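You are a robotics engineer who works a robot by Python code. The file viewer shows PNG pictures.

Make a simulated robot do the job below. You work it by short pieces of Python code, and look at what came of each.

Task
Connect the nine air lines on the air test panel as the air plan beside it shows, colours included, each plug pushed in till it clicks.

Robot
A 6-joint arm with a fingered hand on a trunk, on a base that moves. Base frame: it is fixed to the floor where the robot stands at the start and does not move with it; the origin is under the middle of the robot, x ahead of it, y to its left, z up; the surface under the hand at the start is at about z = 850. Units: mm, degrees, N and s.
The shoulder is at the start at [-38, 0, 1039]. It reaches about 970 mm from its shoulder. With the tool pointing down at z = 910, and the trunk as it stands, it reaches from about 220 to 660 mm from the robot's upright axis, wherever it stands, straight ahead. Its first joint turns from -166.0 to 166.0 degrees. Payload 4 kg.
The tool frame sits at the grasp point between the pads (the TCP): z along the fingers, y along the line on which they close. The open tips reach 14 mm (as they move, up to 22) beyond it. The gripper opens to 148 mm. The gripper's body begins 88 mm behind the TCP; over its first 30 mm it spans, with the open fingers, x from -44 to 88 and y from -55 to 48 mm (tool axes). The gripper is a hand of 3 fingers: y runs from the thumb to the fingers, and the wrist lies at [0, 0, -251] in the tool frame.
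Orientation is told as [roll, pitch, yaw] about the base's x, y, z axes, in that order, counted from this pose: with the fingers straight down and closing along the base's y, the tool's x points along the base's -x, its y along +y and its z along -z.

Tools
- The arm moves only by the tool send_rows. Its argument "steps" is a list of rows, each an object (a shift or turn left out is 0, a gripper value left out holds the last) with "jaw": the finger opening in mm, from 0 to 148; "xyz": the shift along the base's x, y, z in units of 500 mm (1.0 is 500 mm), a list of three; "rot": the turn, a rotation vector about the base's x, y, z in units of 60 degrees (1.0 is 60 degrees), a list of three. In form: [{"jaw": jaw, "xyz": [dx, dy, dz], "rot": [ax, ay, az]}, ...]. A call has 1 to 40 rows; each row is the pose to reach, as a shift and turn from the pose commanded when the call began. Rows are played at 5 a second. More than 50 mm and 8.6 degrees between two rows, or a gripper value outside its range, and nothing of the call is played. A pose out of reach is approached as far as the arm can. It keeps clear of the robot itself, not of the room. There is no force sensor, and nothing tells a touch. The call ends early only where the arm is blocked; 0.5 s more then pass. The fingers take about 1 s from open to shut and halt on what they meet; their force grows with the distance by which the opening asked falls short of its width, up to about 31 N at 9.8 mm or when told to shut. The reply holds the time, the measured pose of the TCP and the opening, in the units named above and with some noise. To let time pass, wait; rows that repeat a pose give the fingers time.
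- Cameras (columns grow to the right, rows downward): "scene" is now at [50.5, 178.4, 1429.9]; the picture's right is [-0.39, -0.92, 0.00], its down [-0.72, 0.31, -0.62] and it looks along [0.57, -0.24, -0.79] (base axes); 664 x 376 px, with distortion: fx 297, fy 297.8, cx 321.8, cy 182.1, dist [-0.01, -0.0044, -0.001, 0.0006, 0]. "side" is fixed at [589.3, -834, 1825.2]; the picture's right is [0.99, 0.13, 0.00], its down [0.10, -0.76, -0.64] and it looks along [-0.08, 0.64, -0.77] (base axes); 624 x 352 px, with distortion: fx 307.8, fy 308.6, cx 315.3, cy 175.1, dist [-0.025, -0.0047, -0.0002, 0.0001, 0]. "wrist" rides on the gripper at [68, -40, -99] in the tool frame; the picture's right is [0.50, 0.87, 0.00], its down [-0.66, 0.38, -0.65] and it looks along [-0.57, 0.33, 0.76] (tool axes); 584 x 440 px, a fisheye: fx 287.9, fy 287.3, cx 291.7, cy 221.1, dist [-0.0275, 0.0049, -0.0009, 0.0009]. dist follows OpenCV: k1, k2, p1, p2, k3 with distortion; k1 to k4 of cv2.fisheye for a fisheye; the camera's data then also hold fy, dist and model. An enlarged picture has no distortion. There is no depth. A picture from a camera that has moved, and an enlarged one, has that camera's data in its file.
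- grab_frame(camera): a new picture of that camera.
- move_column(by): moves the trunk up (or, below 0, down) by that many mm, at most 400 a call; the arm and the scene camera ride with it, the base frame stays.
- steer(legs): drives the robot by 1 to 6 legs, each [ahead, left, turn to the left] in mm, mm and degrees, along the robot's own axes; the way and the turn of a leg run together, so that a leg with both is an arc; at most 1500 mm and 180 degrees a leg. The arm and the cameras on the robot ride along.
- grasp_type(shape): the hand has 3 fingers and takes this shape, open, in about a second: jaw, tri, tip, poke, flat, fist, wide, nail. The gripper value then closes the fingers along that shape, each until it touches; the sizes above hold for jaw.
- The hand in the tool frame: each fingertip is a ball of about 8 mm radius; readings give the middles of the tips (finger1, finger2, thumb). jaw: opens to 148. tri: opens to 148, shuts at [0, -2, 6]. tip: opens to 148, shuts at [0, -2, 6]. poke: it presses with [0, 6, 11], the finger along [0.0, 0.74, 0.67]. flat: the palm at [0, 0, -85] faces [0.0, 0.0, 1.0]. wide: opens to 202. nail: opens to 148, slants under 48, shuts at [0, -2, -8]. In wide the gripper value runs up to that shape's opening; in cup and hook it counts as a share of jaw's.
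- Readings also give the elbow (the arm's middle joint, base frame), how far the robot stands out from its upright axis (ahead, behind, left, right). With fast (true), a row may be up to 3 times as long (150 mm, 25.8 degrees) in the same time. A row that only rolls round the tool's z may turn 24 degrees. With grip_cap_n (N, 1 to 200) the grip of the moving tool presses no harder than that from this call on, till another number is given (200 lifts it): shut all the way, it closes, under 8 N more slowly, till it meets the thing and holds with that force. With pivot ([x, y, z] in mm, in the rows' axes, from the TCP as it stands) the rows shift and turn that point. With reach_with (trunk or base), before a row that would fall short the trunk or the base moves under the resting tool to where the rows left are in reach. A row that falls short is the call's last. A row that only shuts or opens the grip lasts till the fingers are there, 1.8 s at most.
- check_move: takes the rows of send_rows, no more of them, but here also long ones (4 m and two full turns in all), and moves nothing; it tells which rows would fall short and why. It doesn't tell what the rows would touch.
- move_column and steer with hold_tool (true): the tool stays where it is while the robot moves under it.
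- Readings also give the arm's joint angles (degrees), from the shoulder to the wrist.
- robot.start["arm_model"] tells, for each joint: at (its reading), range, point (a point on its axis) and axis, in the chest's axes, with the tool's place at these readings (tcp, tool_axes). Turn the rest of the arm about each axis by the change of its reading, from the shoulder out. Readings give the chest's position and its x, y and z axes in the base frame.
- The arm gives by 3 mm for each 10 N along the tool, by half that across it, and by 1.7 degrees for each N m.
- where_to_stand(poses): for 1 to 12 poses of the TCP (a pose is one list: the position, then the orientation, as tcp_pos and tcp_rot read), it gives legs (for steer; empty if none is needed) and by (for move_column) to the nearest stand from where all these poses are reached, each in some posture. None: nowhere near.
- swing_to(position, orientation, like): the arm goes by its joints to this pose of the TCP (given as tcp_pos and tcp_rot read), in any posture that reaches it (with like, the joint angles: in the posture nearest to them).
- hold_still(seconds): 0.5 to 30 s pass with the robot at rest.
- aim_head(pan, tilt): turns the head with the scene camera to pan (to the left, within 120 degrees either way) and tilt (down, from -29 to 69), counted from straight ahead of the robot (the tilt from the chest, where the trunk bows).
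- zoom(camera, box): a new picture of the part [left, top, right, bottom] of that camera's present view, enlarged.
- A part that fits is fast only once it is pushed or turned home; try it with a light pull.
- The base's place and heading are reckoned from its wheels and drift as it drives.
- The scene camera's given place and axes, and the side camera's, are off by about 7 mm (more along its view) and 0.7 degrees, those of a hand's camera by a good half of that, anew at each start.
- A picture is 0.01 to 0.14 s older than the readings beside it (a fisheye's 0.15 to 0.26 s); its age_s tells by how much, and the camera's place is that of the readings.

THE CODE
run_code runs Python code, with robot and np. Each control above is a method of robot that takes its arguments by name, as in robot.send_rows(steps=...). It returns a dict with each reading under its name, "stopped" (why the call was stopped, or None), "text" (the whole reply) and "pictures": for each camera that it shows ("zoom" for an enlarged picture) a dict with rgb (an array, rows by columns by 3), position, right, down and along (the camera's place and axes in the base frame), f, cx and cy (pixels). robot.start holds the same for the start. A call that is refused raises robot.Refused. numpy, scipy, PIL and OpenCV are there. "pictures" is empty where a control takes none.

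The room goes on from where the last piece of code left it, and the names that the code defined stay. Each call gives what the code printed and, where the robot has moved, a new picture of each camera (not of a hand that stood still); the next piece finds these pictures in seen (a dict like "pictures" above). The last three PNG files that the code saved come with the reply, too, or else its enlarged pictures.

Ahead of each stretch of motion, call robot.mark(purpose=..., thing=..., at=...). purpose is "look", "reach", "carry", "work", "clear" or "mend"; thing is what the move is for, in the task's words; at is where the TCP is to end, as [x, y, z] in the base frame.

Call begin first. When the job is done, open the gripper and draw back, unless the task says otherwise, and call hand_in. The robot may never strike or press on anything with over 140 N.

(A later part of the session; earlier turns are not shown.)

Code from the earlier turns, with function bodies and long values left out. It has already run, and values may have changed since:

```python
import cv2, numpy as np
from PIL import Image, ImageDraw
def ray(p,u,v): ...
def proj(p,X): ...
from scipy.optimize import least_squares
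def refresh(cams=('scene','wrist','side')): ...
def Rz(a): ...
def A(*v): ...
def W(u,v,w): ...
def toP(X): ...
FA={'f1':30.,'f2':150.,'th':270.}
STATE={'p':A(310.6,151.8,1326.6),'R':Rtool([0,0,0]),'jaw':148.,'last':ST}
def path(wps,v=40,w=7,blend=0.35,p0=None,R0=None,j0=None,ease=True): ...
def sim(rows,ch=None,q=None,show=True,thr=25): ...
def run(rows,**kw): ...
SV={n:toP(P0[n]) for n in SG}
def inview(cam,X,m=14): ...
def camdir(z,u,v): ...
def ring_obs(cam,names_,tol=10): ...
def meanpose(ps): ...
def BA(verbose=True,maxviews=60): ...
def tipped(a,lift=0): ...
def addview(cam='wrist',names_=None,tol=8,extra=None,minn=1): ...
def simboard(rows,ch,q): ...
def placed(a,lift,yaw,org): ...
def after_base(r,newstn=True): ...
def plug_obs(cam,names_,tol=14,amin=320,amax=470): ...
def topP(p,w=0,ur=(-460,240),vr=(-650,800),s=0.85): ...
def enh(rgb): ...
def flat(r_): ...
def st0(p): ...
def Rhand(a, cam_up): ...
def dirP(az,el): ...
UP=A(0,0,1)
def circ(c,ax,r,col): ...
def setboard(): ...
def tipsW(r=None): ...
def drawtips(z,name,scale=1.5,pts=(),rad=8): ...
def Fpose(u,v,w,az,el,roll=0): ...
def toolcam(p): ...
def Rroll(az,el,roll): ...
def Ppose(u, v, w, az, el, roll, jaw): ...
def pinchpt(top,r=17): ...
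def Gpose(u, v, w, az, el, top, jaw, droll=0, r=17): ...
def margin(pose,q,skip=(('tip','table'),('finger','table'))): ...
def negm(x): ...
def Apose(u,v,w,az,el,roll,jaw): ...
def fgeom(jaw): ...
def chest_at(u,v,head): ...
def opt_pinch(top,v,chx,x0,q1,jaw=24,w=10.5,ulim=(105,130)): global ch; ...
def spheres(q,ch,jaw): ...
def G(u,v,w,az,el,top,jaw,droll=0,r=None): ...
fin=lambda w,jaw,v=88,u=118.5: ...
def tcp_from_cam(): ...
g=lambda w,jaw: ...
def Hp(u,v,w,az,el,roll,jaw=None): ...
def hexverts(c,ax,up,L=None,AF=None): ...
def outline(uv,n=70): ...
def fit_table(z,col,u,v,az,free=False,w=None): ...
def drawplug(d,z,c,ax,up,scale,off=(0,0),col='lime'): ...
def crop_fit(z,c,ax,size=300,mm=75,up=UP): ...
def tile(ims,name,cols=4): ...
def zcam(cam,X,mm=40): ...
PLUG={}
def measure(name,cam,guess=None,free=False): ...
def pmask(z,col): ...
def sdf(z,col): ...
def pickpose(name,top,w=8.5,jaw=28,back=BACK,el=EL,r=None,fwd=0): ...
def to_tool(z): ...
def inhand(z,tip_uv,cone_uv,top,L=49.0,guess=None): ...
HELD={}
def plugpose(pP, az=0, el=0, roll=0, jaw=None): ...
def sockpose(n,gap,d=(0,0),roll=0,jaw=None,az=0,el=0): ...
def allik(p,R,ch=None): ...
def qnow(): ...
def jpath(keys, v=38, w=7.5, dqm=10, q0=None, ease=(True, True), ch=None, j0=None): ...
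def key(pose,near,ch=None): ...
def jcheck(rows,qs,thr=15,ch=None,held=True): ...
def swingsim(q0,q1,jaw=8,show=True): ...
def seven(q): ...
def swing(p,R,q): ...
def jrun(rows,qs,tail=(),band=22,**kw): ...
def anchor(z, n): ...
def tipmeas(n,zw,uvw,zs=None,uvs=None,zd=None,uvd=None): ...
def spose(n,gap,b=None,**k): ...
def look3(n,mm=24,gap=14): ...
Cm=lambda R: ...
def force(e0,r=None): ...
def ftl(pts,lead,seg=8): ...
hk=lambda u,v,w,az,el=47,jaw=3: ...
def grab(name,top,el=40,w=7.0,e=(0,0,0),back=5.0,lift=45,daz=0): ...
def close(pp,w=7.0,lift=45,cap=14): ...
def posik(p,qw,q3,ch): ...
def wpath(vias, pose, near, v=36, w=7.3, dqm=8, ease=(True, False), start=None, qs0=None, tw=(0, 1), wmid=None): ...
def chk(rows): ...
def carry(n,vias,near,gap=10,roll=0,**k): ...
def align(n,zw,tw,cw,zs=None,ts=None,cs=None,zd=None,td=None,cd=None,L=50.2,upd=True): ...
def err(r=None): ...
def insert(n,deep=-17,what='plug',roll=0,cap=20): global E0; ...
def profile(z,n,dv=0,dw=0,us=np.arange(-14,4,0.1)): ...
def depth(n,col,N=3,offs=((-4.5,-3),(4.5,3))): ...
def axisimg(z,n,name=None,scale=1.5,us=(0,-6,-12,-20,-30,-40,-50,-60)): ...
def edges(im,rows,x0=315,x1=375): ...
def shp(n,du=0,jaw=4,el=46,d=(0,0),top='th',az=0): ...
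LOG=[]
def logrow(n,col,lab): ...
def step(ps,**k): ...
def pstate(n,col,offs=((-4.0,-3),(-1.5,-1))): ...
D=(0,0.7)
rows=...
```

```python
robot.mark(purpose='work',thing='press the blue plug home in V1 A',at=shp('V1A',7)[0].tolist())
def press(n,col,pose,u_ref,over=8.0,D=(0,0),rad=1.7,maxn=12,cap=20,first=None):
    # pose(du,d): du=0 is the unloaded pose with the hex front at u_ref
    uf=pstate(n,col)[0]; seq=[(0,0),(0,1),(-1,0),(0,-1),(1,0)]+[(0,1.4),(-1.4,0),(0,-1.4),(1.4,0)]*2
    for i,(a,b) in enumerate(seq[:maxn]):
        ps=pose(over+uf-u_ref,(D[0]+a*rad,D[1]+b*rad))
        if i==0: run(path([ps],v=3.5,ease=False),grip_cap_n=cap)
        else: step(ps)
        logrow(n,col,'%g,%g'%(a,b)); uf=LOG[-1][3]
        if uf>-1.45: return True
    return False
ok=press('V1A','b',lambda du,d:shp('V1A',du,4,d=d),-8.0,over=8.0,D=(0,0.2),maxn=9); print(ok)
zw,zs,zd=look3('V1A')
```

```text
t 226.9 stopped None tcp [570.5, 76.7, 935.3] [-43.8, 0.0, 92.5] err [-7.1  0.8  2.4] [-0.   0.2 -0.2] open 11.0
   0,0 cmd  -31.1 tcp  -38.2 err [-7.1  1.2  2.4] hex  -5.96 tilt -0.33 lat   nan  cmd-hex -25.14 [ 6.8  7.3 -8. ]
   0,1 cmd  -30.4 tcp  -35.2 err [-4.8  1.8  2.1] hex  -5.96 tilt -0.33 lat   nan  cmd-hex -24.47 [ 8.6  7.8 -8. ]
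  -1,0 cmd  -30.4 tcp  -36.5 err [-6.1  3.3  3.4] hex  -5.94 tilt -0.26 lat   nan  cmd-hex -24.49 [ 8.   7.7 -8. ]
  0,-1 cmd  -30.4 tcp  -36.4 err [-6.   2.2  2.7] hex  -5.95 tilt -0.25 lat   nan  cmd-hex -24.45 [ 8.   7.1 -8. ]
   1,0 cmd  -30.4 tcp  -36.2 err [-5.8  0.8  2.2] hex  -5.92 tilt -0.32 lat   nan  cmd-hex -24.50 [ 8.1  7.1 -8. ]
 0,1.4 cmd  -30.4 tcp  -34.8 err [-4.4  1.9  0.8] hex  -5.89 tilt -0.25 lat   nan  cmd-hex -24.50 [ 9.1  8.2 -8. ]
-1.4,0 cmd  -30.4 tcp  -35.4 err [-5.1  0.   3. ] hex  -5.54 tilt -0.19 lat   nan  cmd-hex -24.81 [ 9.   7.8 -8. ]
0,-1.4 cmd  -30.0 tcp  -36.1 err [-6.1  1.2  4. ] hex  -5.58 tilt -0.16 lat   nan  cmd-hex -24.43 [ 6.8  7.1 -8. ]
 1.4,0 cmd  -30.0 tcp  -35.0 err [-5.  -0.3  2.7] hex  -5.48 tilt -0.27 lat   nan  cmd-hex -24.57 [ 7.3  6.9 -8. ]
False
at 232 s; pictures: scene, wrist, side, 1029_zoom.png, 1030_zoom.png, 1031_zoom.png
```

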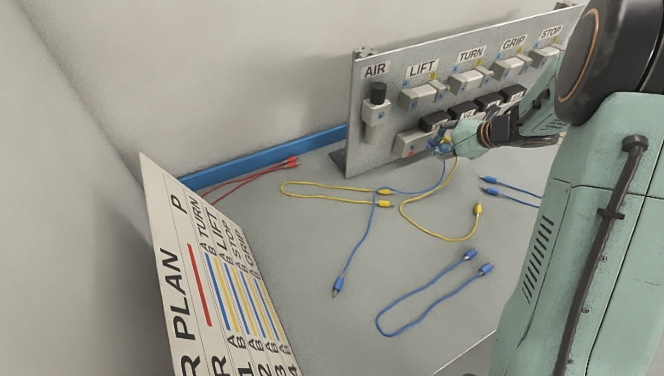

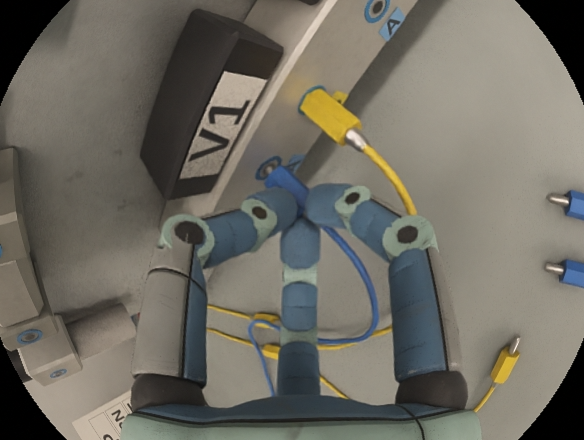

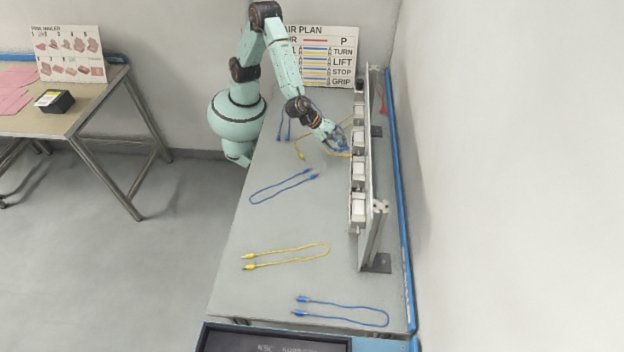

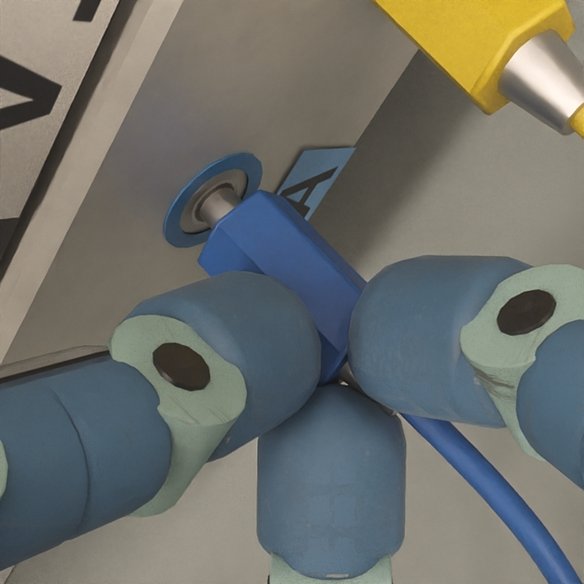

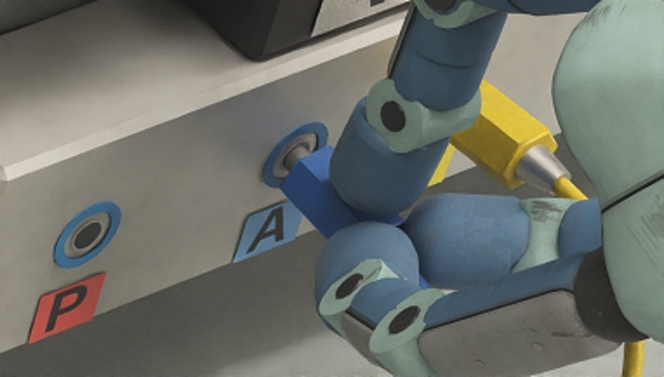

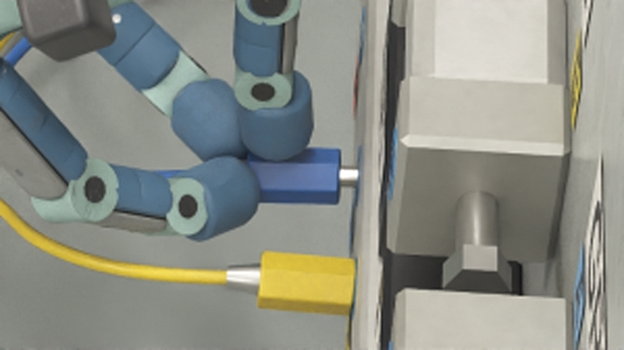

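```python
for dw in(3.0,4.5,6.0):
    uf=LOG[-1][3]; step(shp('V1A',8+uf+8,4,d=(0.3,dw))); z=logrow('V1A','b','up%g'%dw)
    if LOG[-1][3]>-4: break
zw,zs,zd=look3('V1A')
```

```text
up3 cmd  -29.9 tcp  -35.5 err [-5.5  0.6  1.1] hex  -5.50 tilt -0.18 lat   nan  cmd-hex -24.44 [ 9.3  8.1 -8. ]
 up4.5 cmd  -30.0 tcp  -34.6 err [-4.6  1.9  3.3] hex  -4.81 tilt  0.26 lat   nan  cmd-hex -25.16 [ 9.5  8.1 -8. ]
   up6 cmd  -29.3 tcp  -31.8 err [-2.6  1.4  2.8] hex  -2.41 tilt  0.34 lat   nan  cmd-hex -26.86 [ 9.6  8.4 -8. ]
at 236 s; pictures: scene, wrist, side, 1042_zoom.png, 1043_zoom.png, 1044_zoom.png
```

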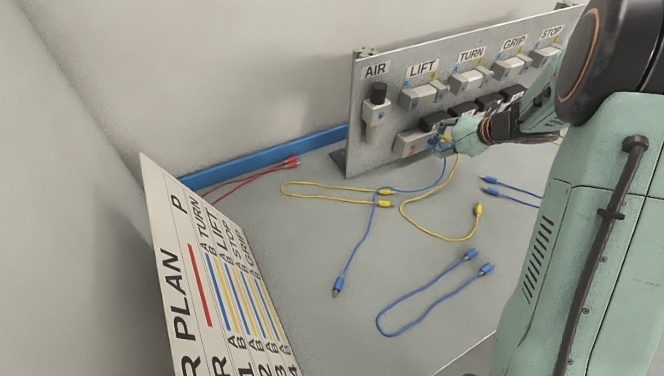

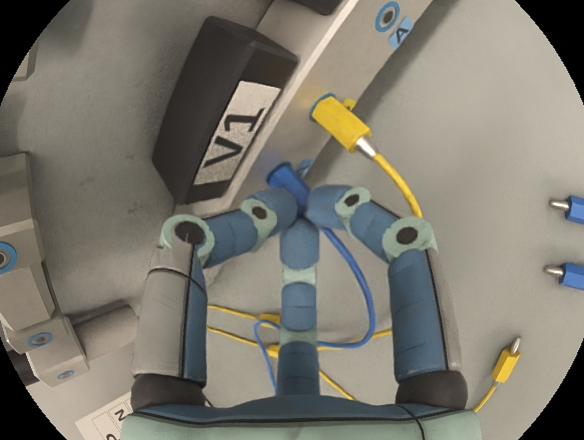

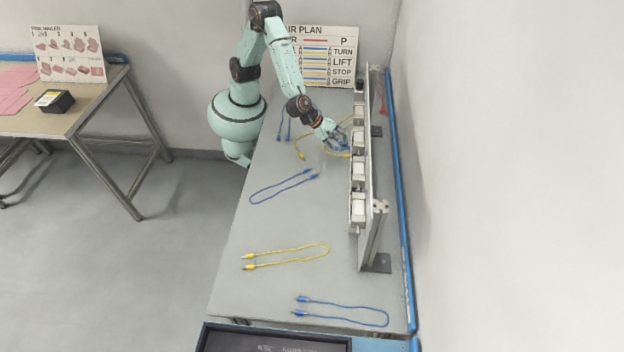

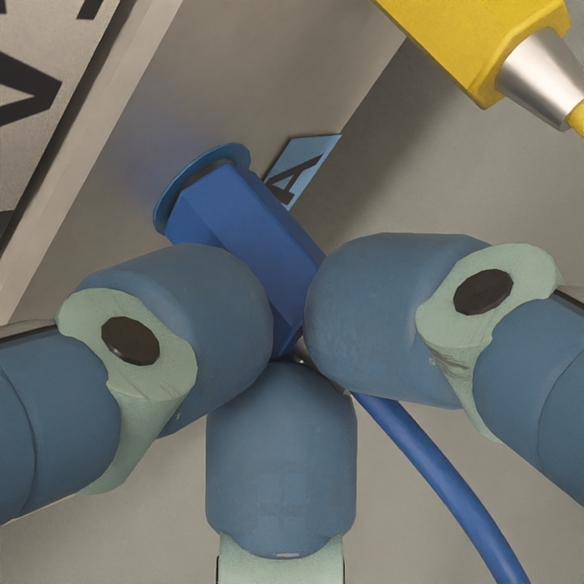

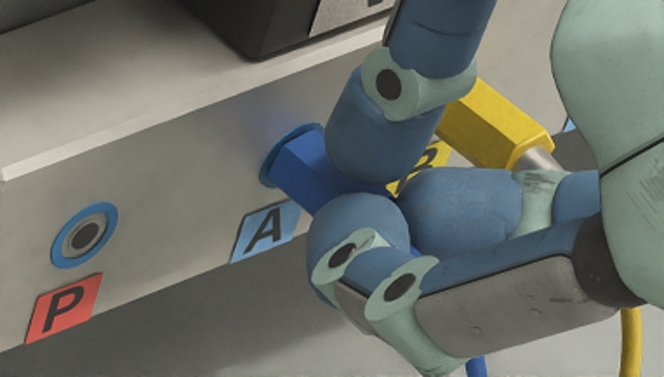

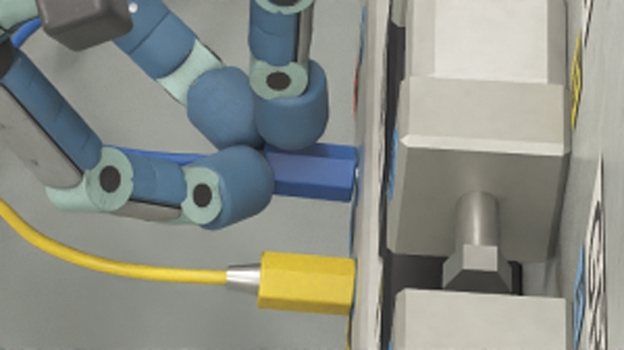

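```python
step(shp('V1A',14,4,d=(0.3,5.0))); z=logrow('V1A','b','14')
step(shp('V1A',16,4,d=(0.3,4.3))); z=logrow('V1A','b','16')
zw,zs,zd=look3('V1A')
Image.fromarray(zd['rgb']).crop((220,110,400,330)).resize((720,880),Image.BICUBIC).save('a.png')
```

```text
14 cmd  -26.5 tcp  -30.7 err [-4.2  0.6  3.5] hex  -0.75 tilt  0.14 lat   nan  cmd-hex -25.72 [ 9.6  8.4 -8. ]
    16 cmd  -24.5 tcp  -30.2 err [-5.7  0.3  2.9] hex  -0.71 tilt -1.95 lat   nan  cmd-hex -23.75 [ 9.6  8.4 -8. ]
at 239 s; pictures: scene, wrist, side, a.png
```

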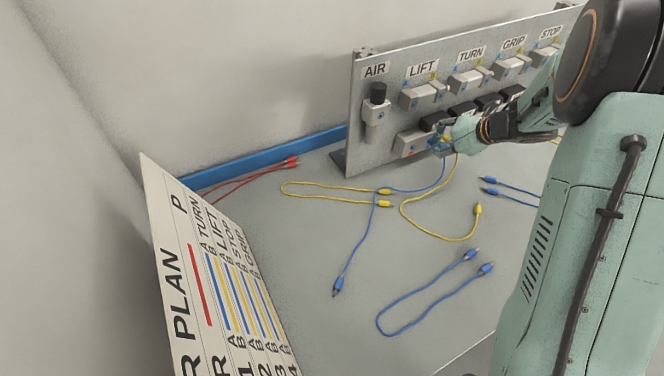

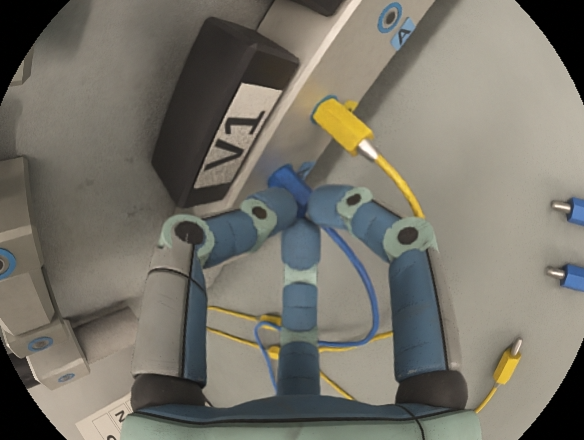

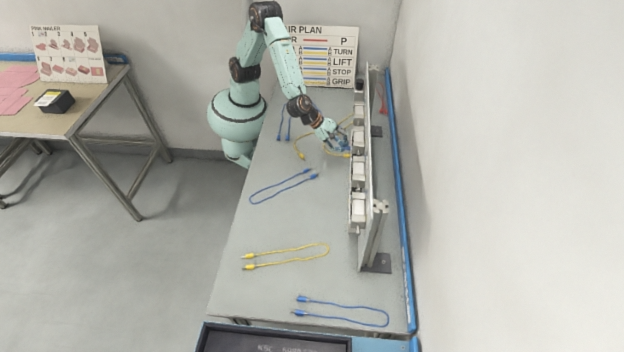

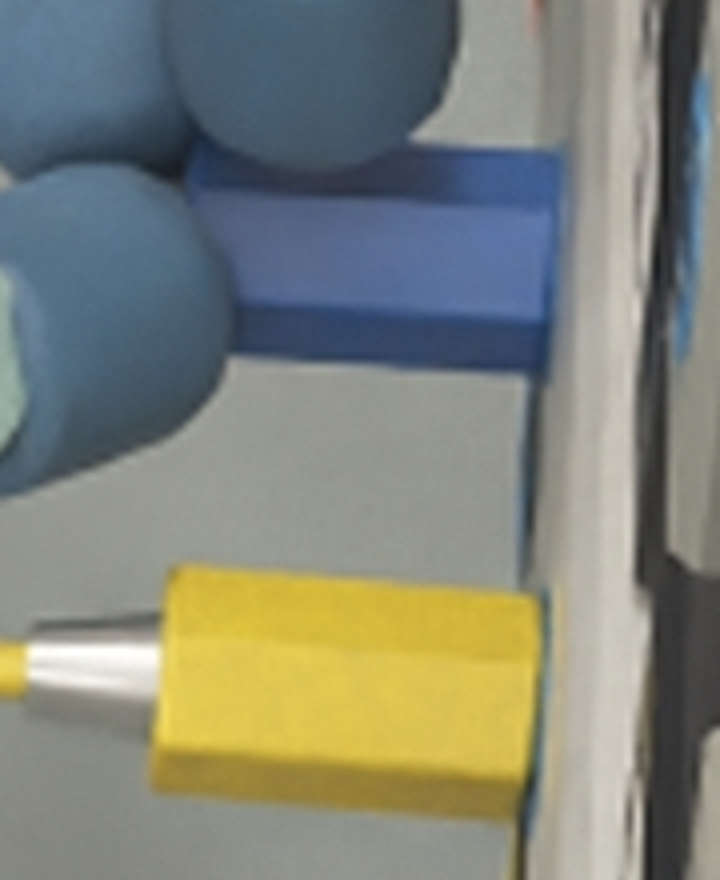

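```python
robot.mark(purpose='work',thing='light pull on the blue plug in V1 A',at=shp('V1A',10)[0].tolist())
D=(-0.5,1.5)
rows=[shp('V1A',9,10,d=(0,3)),shp('V1A',7,18,d=D),shp('V1A',11,21,d=D),shp('V1A',16,20,d=D),shp('V1A',18,14,d=D),shp('V1A',18,8,d=D)]
r=run(rows,grip_cap_n=10); z=logrow('V1A','b','grip')
r=run(path([shp('V1A',11,8,d=(-1.5,1.5))],v=3.5)); z=logrow('V1A','b','pull'); print([ (toP(t)-SV['V1A']).round(1) for t in tipsW()])
zw,zs,zd=look3('V1A')
```

```text
t 241.2 stopped None tcp [585.4, 76.0, 934.9] [-44.0, 0.0, 92.6] err [-0.9  0.2  0.7] [ 0.  -0.  -0.1] open 17.2
  grip cmd  -22.5 tcp  -23.3 err [-0.8  0.3  0.7] hex -16.63 tilt -2.73 lat   nan  cmd-hex  -5.84 [ 6.2  3.3 -8.5]
t 242.5 stopped None tcp [581.8, 76.3, 936.5] [-44.2, 0.0, 92.7] err [2.5 1.9 2.3] [ 0.  -0.2  0. ] open 16.2
  pull cmd  -29.5 tcp  -26.9 err [2.6 1.7 2.3] hex -17.70 tilt -1.50 lat   nan  cmd-hex -11.77 [ 3.2  2.9 -8.5]
[array([-26.5, -12.8,   6.7]), array([-26.4,  10.5,   7. ]), array([-19.4,   0.3,  16.2])]
at 242 s; pictures: scene, wrist, side, 1064_zoom.png, 1065_zoom.png, 1066_zoom.png
```

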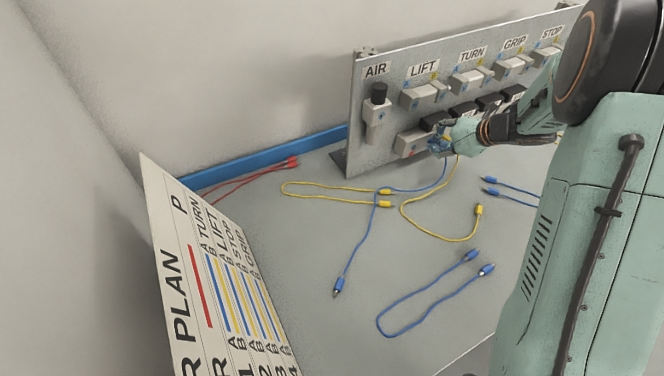

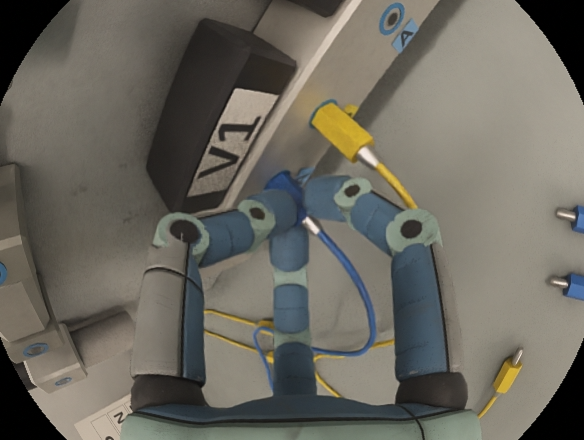

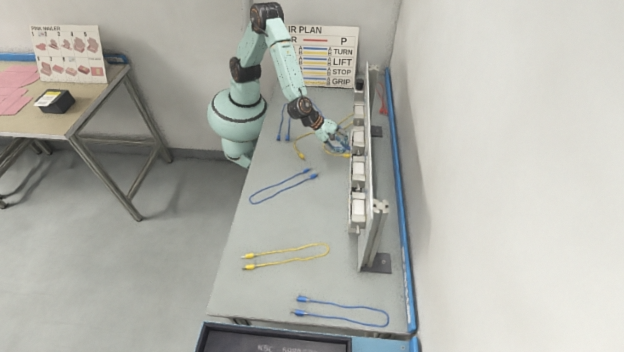

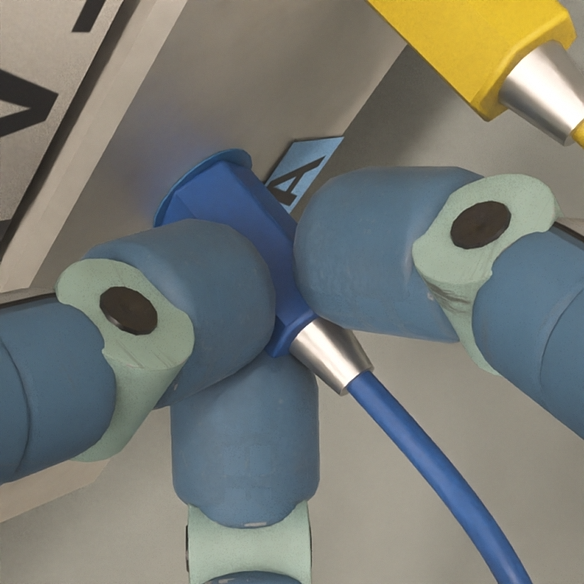

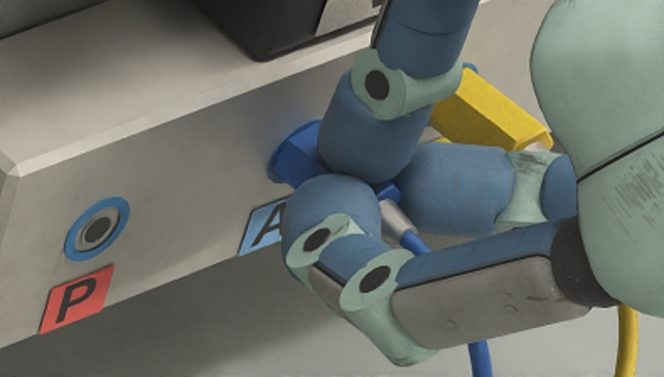

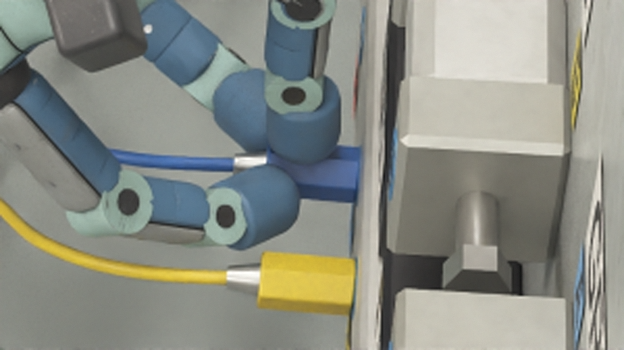

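```python
def letgo(fwd=3.0,up=30,back=16,jaw=22):
    p,R=STATE['p'],STATE['R']; d=dirP(0,0)
    rows=[(p+d*fwd,R,15.),(p+d*(fwd-2)+UP*3,R,float(jaw))]
    rows+=path([(p+d*(fwd-back)+UP*up,R,jaw+3)],v=16,p0=rows[-1][0],j0=jaw,ease=False); return rows
robot.mark(purpose='clear',thing='blue plug in V1 A',at=letgo()[-1][0].tolist())
r=run(letgo())
refresh(); ims=[measure('B3a','side'),measure('B3a','scene')]
for el in(40,45):
    hov=pickpose('B3a','th',w=32,fwd=-22,el=el); print([q.round() for q in allik(hov[0],hov[1])])
hov=pickpose('B3a','th',w=32,fwd=-22,el=42)
rows,qs=wpath([(-110,20,125)],hov,(-100,-70,-130),ease=(True,True)); chk(rows); print(qs[-1].round())
```

```text
t 243.7 stopped None tcp [567.2, 74.5, 965.1] [-44.1, 0.0, 92.6] err [0.9 0.7 0.9] [ 0.  -0.1 -0.1] open 24.7
B3a side [-145.8  -33.1   36.2] fit 0.81
B3a scene [-146.9  -31.2   35.4] fit 0.81
[array([  71.,   51.,   70., -124.,  -85., -131.]), array([71., 52., 70., 56., 85., 49.])]
[array([  70.,   49.,   71., -127.,  -81., -129.]), array([70., 49., 71., 53., 81., 51.])]
8 rows; ik err 0.0 max dq 7 limit margin 32 min|q5| 45 q [  70.3   50.6   70.1 -125.2  -83.5 -130.4] [(23, 'tip-table', 7)]
every row is in reach
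[  70.   51.   70. -125.  -83. -130.]
at 244 s; pictures: scene, wrist, side, 1072_zoom.png, 1073_zoom.png
```

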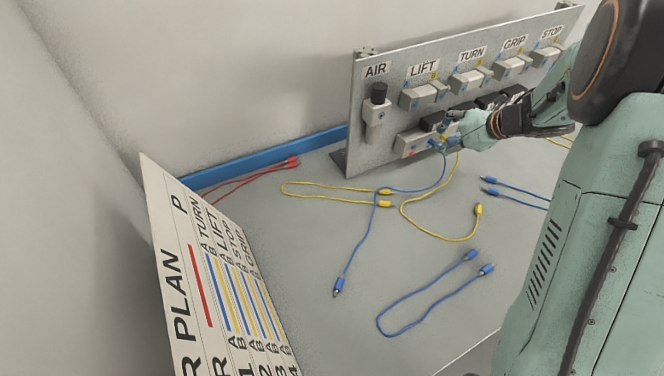

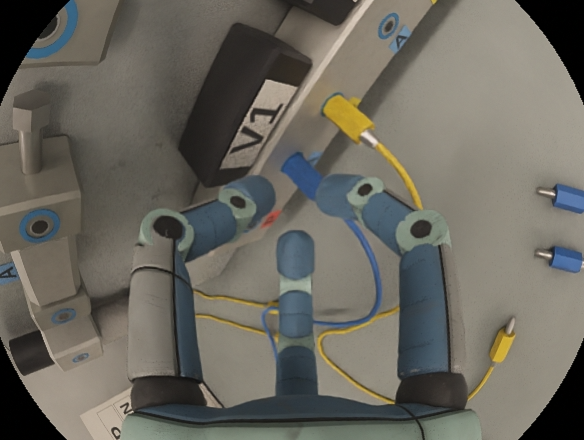

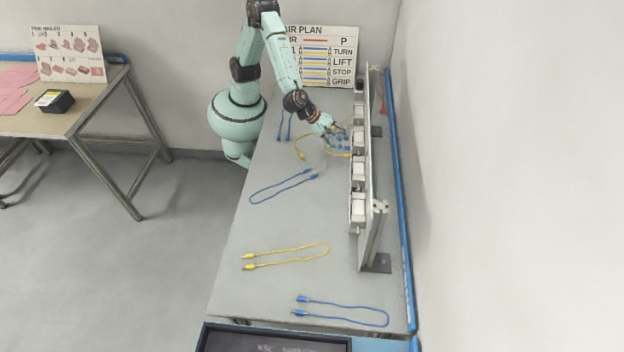

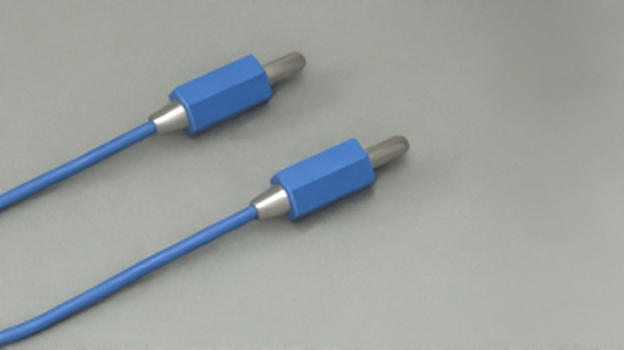

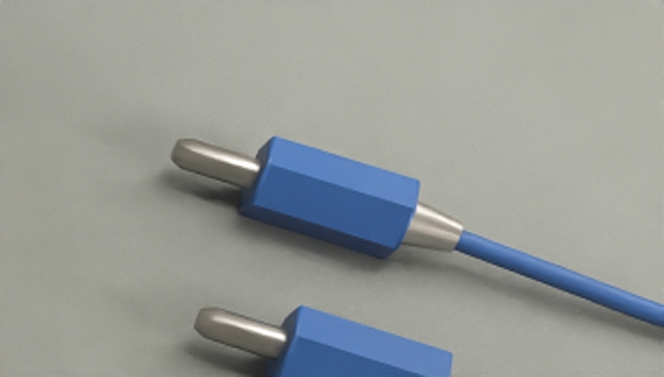

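```python
def ppf(name,top,el=40,e=(0,0.5,0.8),back=5.0,daz=0):
    e=np.array(e,float)
    def pp(w,jaw=28,r=None,fwd=0):
        u,v,az=PLUG[name]; a=np.radians(az)
        p,R,j=G(u-(back-fwd)*np.cos(a),v-(back-fwd)*np.sin(a),w,az+daz,el,top,jaw,0,r=r); return (p-e,R,j)
    return pp
def reach(pp,vias,near,w=7.0,**k):
    rows,qs=wpath(vias,pp(w+30,fwd=-14),near,**k)
    rows+=path([pp(w+11,fwd=-2),pp(w)+(7,)],v=15,p0=rows[-1][0],R0=rows[-1][1],j0=rows[-1][2],ease=False); chk(rows); print(qs[[0,len(qs)//2,-1]].round()); return rows
def atplug(name,cams=('side','wrist')):
    refresh(); u,v,az=PLUG[name]; Rr=Rz(-az)
    print('tips rel. plug',[(Rr@(toP(t)-A(u,v,0))).round(1) for t in tipsW()]); im=measure(name,'wrist'); PLUG[name+'w']=PLUG[name]; PLUG[name]=(u,v,az); print(' wrist fit rel.',(Rr@A(PLUG[name+'w'][0]-u,PLUG[name+'w'][1]-v,0))[:2].round(1))
    X=W(u,v,7); return [zcam(c,X,42) for c in cams]
PLUG['B3a']=(-146.7,-31.5,35.7)
pp=ppf('B3a','th',41)
robot.mark(purpose='reach',thing='blue plug for V2 A',at=pp(7)[0].tolist())
rows=reach(pp,[(-110,20,125)],(-125,-83,-130)); r=run(rows,grip_cap_n=8); _=atplug('B3a')
```

```text
11 rows; ik err 0.0 max dq 8 limit margin 31 min|q5| 46 q [  68.2   52.2   71.5 -123.3  -81.2 -132.2] [(-2, 'tip-table', 10), (3, 'finger-table', 10)]
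every row is in reach
[[  54.   20.  106. -106.  -46. -111.]
 [  67.   31.   93. -117.  -68. -122.]
 [  70.   50.   70. -124.  -84. -130.]]
t 246.3 stopped None tcp [467.2, -38.6, 870.8] [-49.1, 0.1, 128.3] err [ 1.9 -0.7  0.6] [-0.  -0.1 -0.1] open 27.9
tips rel. plug [array([ -4.6, -20.8,   8.2]), array([-4.6, 15.4,  7. ]), array([17.3, -2.4, 31.9])]
B3a wrist [-147.6  -34.9   35.2] fit 0.77
 wrist fit rel. [-2.7 -2.2]
at 246 s; pictures: scene, wrist, side, 1081_zoom.png, 1082_zoom.png, 1083_zoom.png
```

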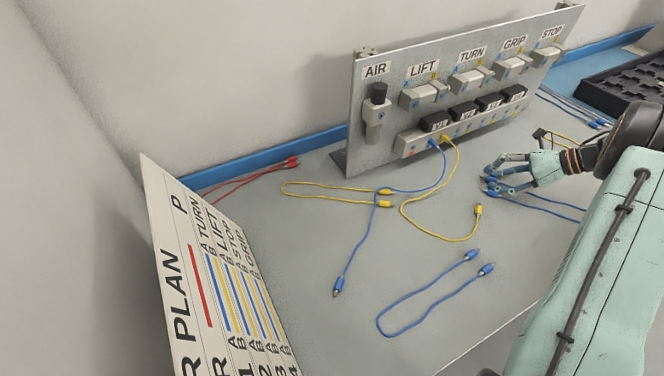

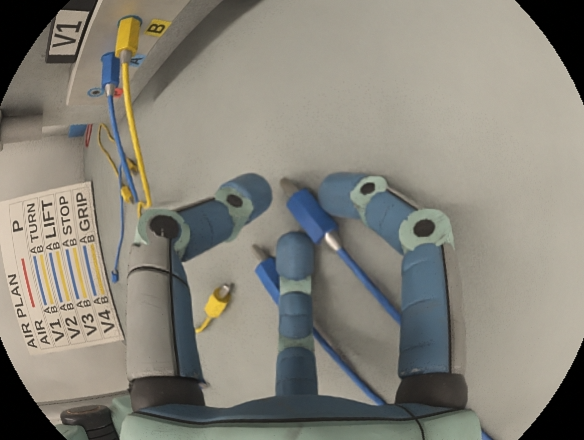

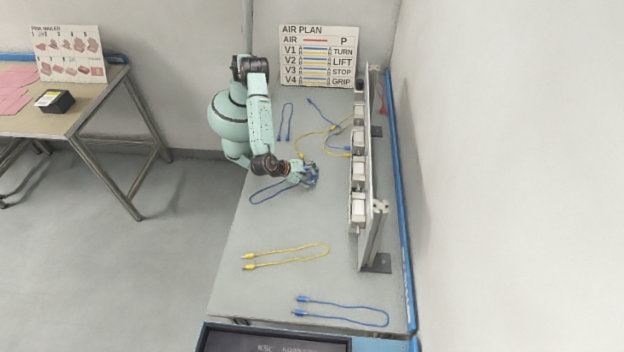

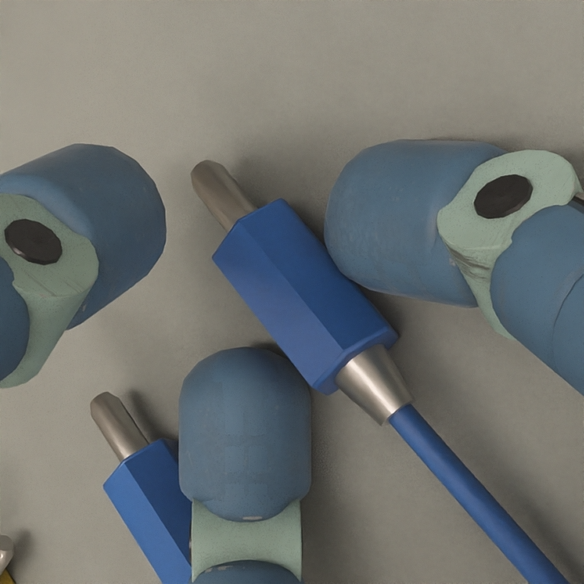

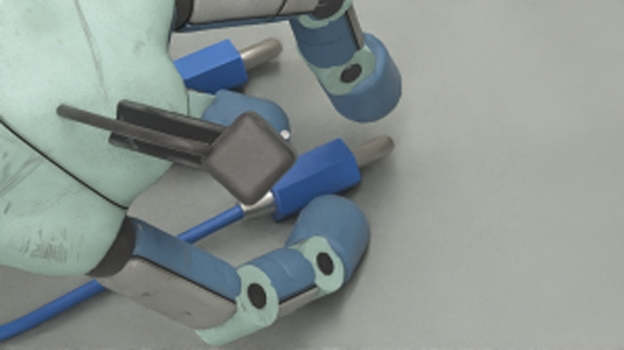

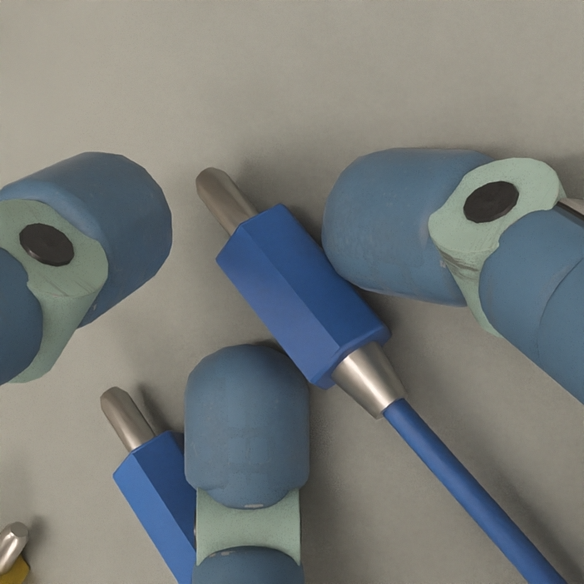

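```python
def close(pp,w=7.0,lift=45,cap=14,fwd=0):
    rows=[pp(w,jaw=j,r=rr,fwd=fwd) for j,rr in[(23,19.5),(18,17),(13,15.5),(10,15.5)]]
    r=run(rows,grip_cap_n=8); print(r['fingertips'])
    rows=[pp(w,jaw=8,r=15.5,fwd=fwd)]; rows+=path([pp(w+lift,jaw=8,r=15.5,fwd=8+fwd)],v=18,p0=rows[0][0],R0=rows[0][1],j0=8)
    r=run(rows,grip_cap_n=cap); print(r['fingertips'])
    refresh(); Tn,Rn=tcp_from_cam(); a=np.radians(FA[HELD['top']]); X=Tn+Rn@A(5*np.cos(a),5*np.sin(a),16); return zcam('wrist',X,38)
zw=close(pp,fwd=-3)
```

```text
t 256.9 stopped None tcp [462.7, -39.5, 868.1] [-49.1, 0.1, 128.2] err [1.5 1.6 0.3] [-0.  -0.1 -0.2] open 17.0
[[12.6, 3.9, 2.6], [-11.6, 4.5, 3.6], [-0.4, -9.1, 2.7]]
t 258.7 stopped None tcp [469.1, -34.1, 914.4] [-49.1, 0.1, 128.2] err [1.6 2.  1.6] [-0.  -0.1 -0.2] open 16.3
[[10.6, 1.7, 2.4], [-12.0, 2.1, 2.1], [-0.5, -5.5, 1.0]]
at 259 s; pictures: scene, wrist, side, 1090_zoom.png
```

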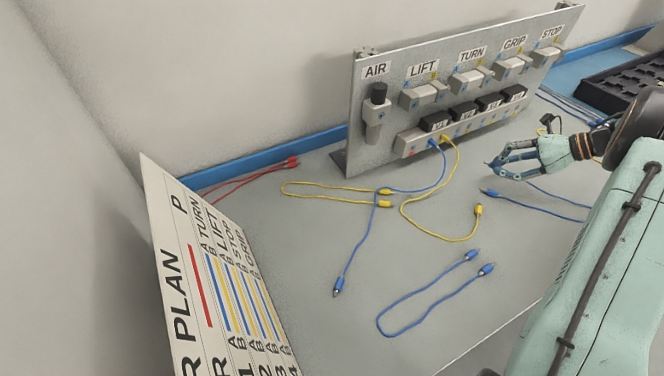

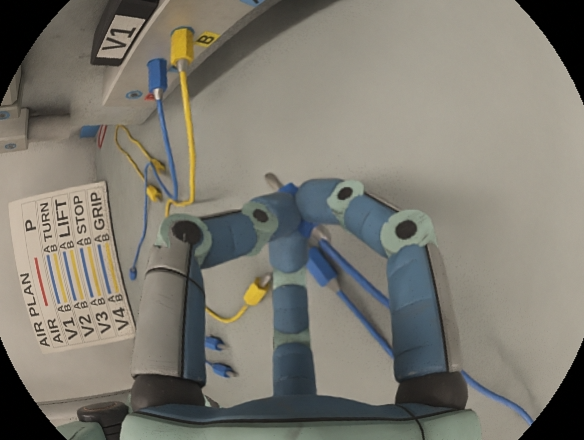

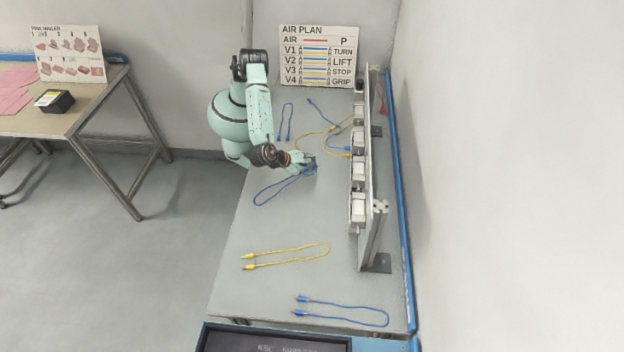

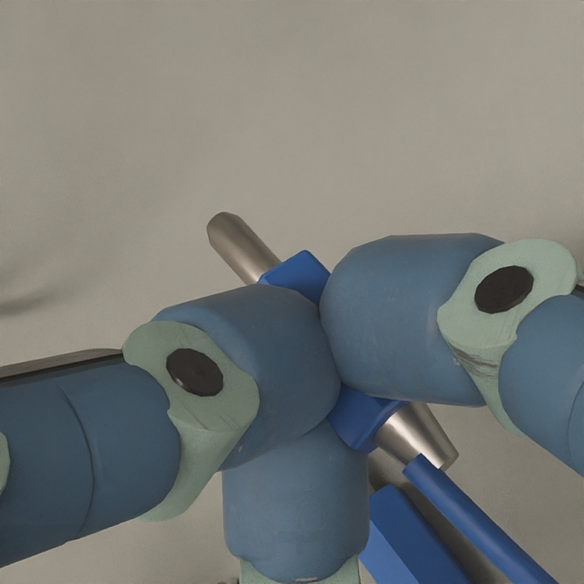

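```python
p1,ax=inhand(zw,(214,218),(441,461),'th',L=50.2); HELD.update(tip=p1,ax=ax,top='th'); BIAS=A(0.5,0.5,1.0)
rows=carry('V2A',[(-115,-30,80)],(-100,-45,-115))
robot.mark(purpose='carry',thing='blue plug to V2 A',at=spose('V2A',10)[0].tolist())
r=run(rows); zw,zs,zd=look3('V2A')
```

```text
tip [ -2.1 -17.4  31.2] cone [ 1.  16.8 -5.4] pitch above tool z 43.1 yaw -3.6
9 rows; ik err 0.0 max dq 8 limit margin 34 min|q5| 43 q [  56.8   31.5   96.1  -99.6  -43.4 -116.2] [(24, 'tip-manif', 8)]
every row is in reach
[[  69.   46.   75. -122.  -81. -128.]
 [  65.   35.   92. -109.  -61. -123.]
 [  60.   30.   99. -100.  -45. -119.]]
[-113.  -11.   58.] [-86. -18.  71.] [-57. -24.  77.] [-27. -26.  74.] [-11. -26.  72.] t 260.8 stopped None tcp [567.8, -23.0, 934.6] [-47.4, 3.4, 89.2] err [-0.3  1.7  2.2] [-0.1 -0.3  0.2] open 16.2
at 261 s; pictures: scene, wrist, side, 1097_zoom.png, 1098_zoom.png, 1099_zoom.png
```

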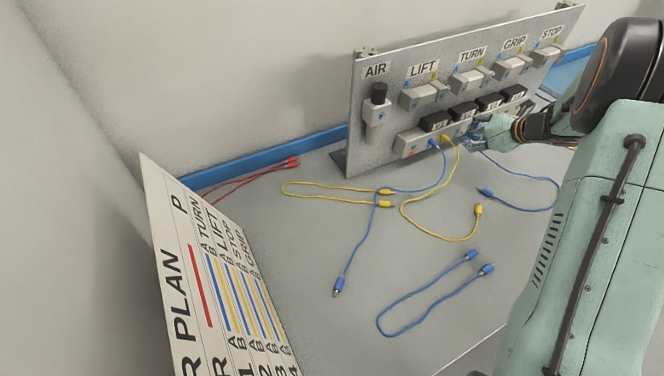

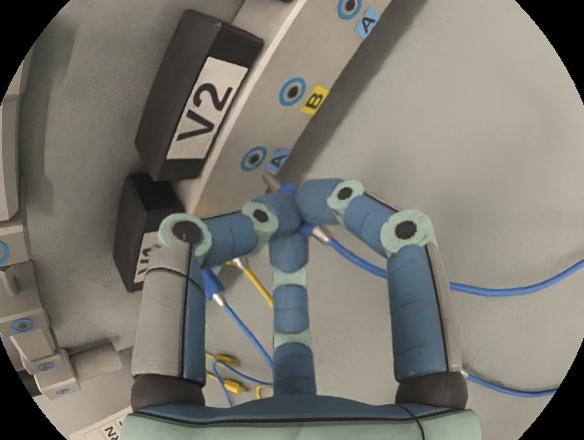

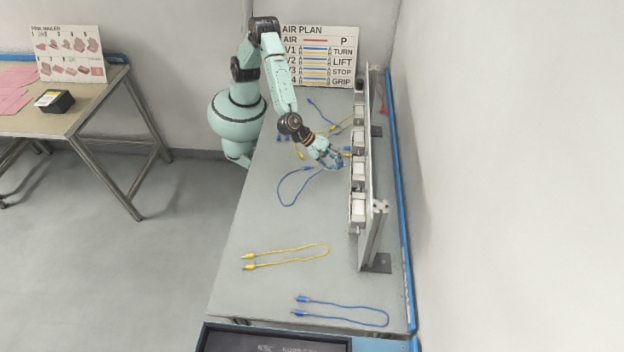

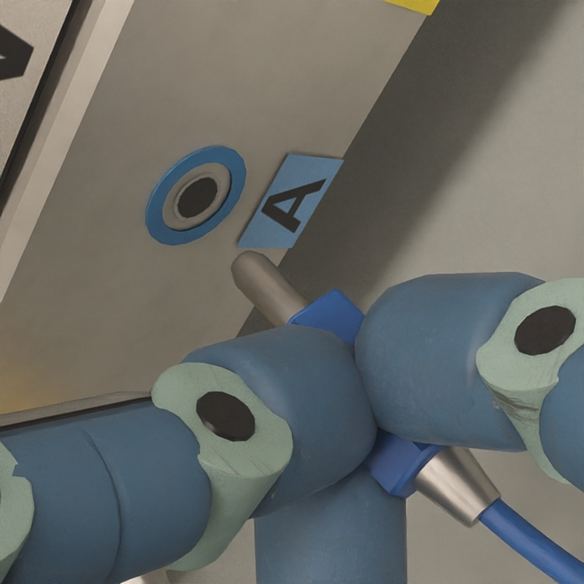

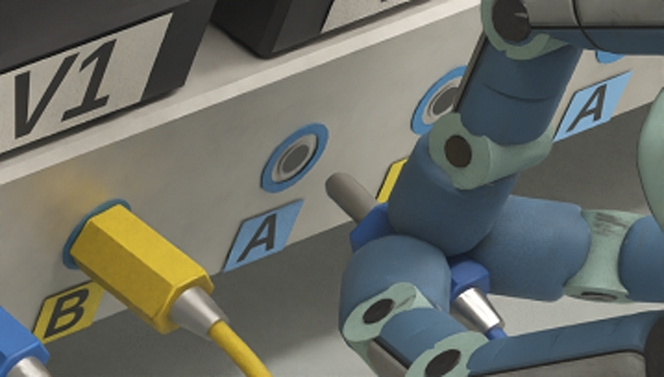

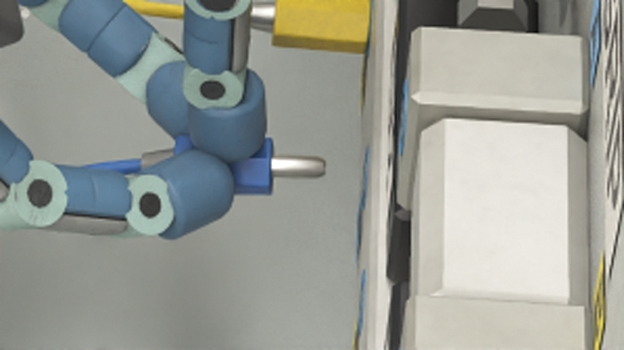

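```python
def plugpts(T,d,n=16):
    a=np.cross(d,UP); a/=np.linalg.norm(a); b=np.cross(a,d); th=np.linspace(0,2*np.pi,n+1)[:,None]
    return [T-d*s+r*(np.cos(th)*a+np.sin(th)*b) for s,r in[(0,1.6),(2.6,3.25),(14.5,3.25),(14.5,7.4),(40.3,7.4),(40.3,5.0),(50.2,3.4)]]
def overlay(z,T,d,size=520):
    uv=proj(z,np.array([T+d*14,T-d*58])); c=uv.mean(0); h=max(np.abs(uv[1]-uv[0]).max()/2+12,60); sc=size/(2*h)
    im=Image.fromarray(z['rgb']).transform((size,size),Image.EXTENT,(c[0]-h+.5,c[1]-h+.5,c[0]+h+.5,c[1]+h+.5),Image.BICUBIC); dr=ImageDraw.Draw(im)
    for P in plugpts(T,d): dr.line([tuple(x) for x in (proj(z,P)-c+h)*sc],fill='lime')
    dr.line([tuple(x) for x in (proj(z,np.array([T+d*12,T-d*50.2]))-c+h)*sc],fill='red'); return im
def align(n,zw,tw,cw,zs=None,ts=None,cs=None,zd=None,td=None,cd=None,L=50.2,upd=True,ring=None):
    cams=[[anchor(zw,n),tw,cw,1/0.25]]
    if zs is not None: cams.append([anchor(zs,n),ts,cs,1/0.35])
    Tn,Rn=tcp_from_cam(); t0=toP(Tn+Rn@HELD['tip'])-SV[n]; a=np.radians(FA[HELD['top']]); lat=Rn@A(-np.sin(a),np.cos(a),0)
    def dist(z,uv,X):
        o,d=ray(z,*uv); return (X-o)-d*((X-o)@d)
    def sh(z,s): q=dict(z); q['position']=z['position']+np.array(z['down'])*s; return q
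    def f(x):
        T=W(*(SV[n]+x[:3])); C=T-L*dirP(x[3],x[4]); out=[]
        for z,t,c,wt in cams+([[sh(zd,x[5]),td,cd,1/0.35]] if zd is not None else []):
            if t is not None: out+=list(dist(z,t,T)*wt)
            if c is not None:
                e=dist(z,c,C); ax=dirP(x[3],x[4]); v=C-z['position']; ax=ax-v*(ax@v)/(v@v); ax/=np.linalg.norm(ax); out+=list((e-0.7*ax*(e@ax))*wt)
        pin=C+16*dirP(x[3],x[4]); out+=[((pin-(Tn+cams[0][0]['position']-zw['position']))@lat)/1.5,(x[5]-SIDE0[0])/SIDE0[1]]
        return out
    so=least_squares(f,np.r_[t0,0,0,0]); x=so.x
    print('tip rel. socket',x[:3].round(2),'az %.1f el %.1f side shift %.1f'%(x[3],x[4],x[5]),'res %.1f'%np.sqrt(2*so.cost),'| model',t0)
    T=W(*(SV[n]+x[:3])); d=dirP(x[3],x[4])
    tile([overlay(c[0],T,d) for c in cams]+([overlay(sh(zd,x[5]),T,d)] if zd is not None else []),'al.png',3)
    if upd: HELD['tip']=STATE['R'].T@(T-STATE['p']); HELD['ax']=STATE['R'].T@d
    return x
SIDE0=(0.0,1.5)
x=align('V2A',zw,(240,259),(485,512),zs,(331,180),(493,321),zd,(326,167),(143,164))
```

```text
wrist ring shift [-1.9  0.6 -1.2] dia 17.3
scene ring shift [ 0.7  0.8 -0.3] dia 18.5
tip rel. socket [-11.9   1.5   1. ] az -0.0 el -3.4 side shift 0.7 res 7.4 | model [-10.5   0.5   0.3]
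at 261 s; pictures: al.png
```

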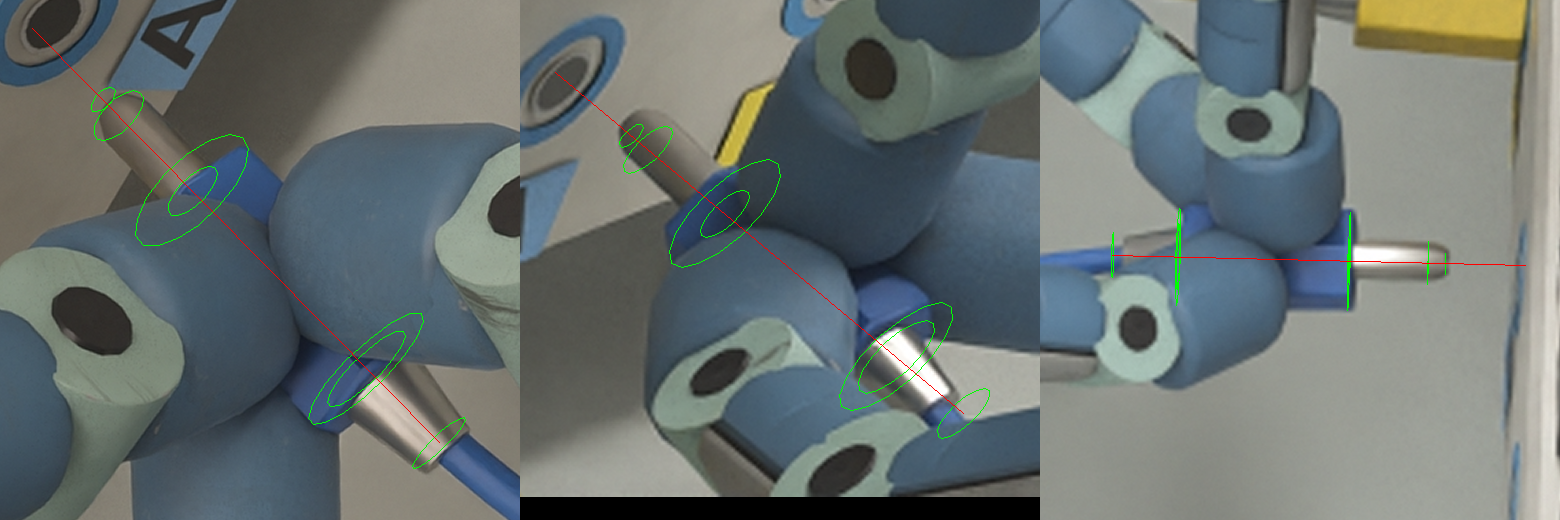

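```python
def plugpts(T,d,n=16):
    a=np.cross(d,UP); a/=np.linalg.norm(a); b=np.cross(a,d); th=np.linspace(0,2*np.pi,n+1)[:,None]
    return [T-d*s+r*(np.cos(th)*a+np.sin(th)*b) for s,r in[(0,1.6),(2.6,3.1),(14.3,3.1),(14.3,7.4),(39.8,7.4),(39.8,4.8),(48.8,3.2)]]
def align(n,zw,tw,cw,zs=None,ts=None,cs=None,zd=None,td=None,cd=None,L=48.8,upd=True):
    aw=anchor(zw,n); as_=anchor(zs,n) if zs is not None else None; X0=W(*SV[n]); rw=X0-aw['position']; rw/=np.linalg.norm(rw)
    Tn,Rn=tcp_from_cam(); t0=toP(Tn+Rn@HELD['tip'])-SV[n]; a=np.radians(FA[HELD['top']]); lat=Rn@A(-np.sin(a),np.cos(a),0)
    def dist(z,uv,X):
        o,d=ray(z,*uv); return (X-o)-d*((X-o)@d)
    def sh(z,s): q=dict(z); q['position']=z['position']+s; return q
    def cams(x): return [[sh(aw,rw*x[6]),tw,cw,1/0.22]]+([[as_,ts,cs,1/0.35]] if zs is not None else [])+([[sh(zd,np.array(zd['down'])*x[5]+np.array(zd['right'])*x[7]),td,cd,1/0.35]] if zd is not None else [])
    def f(x):
        T=W(*(SV[n]+x[:3])); C=T-L*dirP(x[3],x[4]); out=[]
        for z,t,c,wt in cams(x):
            for uv,X,k in((t,T,0.5),(c,C,0.5)):
                if uv is None: continue
                e=dist(z,uv,X); ax=dirP(x[3],x[4]); v=X-z['position']; ax=ax-v*(ax@v)/(v@v); ax/=np.linalg.norm(ax); out+=list((e-k*ax*(e@ax))*wt)
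        pin=C+16*dirP(x[3],x[4]); out+=[((pin-(Tn+cams(x)[0][0]['position']-zw['position']-rw*WR0[0]))@lat)/2.0,(x[5]-SIDE0[0])/SIDE0[1],(x[6]-WR0[0])/WR0[1],x[7]/0.5]
        return out
    so=least_squares(f,np.r_[t0,0,0,0,0,0]); x=so.x
    print('tip rel. socket',x[:3].round(2),'az %.1f el %.1f; side shift %.1f %.1f wrist range %.1f'%(x[3],x[4],x[5],x[7],x[6]),'res %.1f'%np.sqrt(2*so.cost),'| model',t0)
    T=W(*(SV[n]+x[:3])); d=dirP(x[3],x[4])
    tile([overlay(c[0],T,d) for c in cams(x)],'al.png',3)
    if upd: HELD['tip']=STATE['R'].T@(T-STATE['p']); HELD['ax']=STATE['R'].T@d
    return x
WR0=(0,4)
x=align('V2A',zw,(240,259),(485,512),zs,(331,180),(493,321),zd,(326,167),(143,164))
```

```text
wrist ring shift [-1.9  0.6 -1.2] dia 17.3
scene ring shift [ 0.7  0.8 -0.3] dia 18.5
tip rel. socket [-11.6   1.    1.4] az -0.6 el -4.0; side shift 0.7 -0.2 wrist range 6.9 res 4.9 | model [-11.9   2.5   2.3]
at 261 s; pictures: al.png
```

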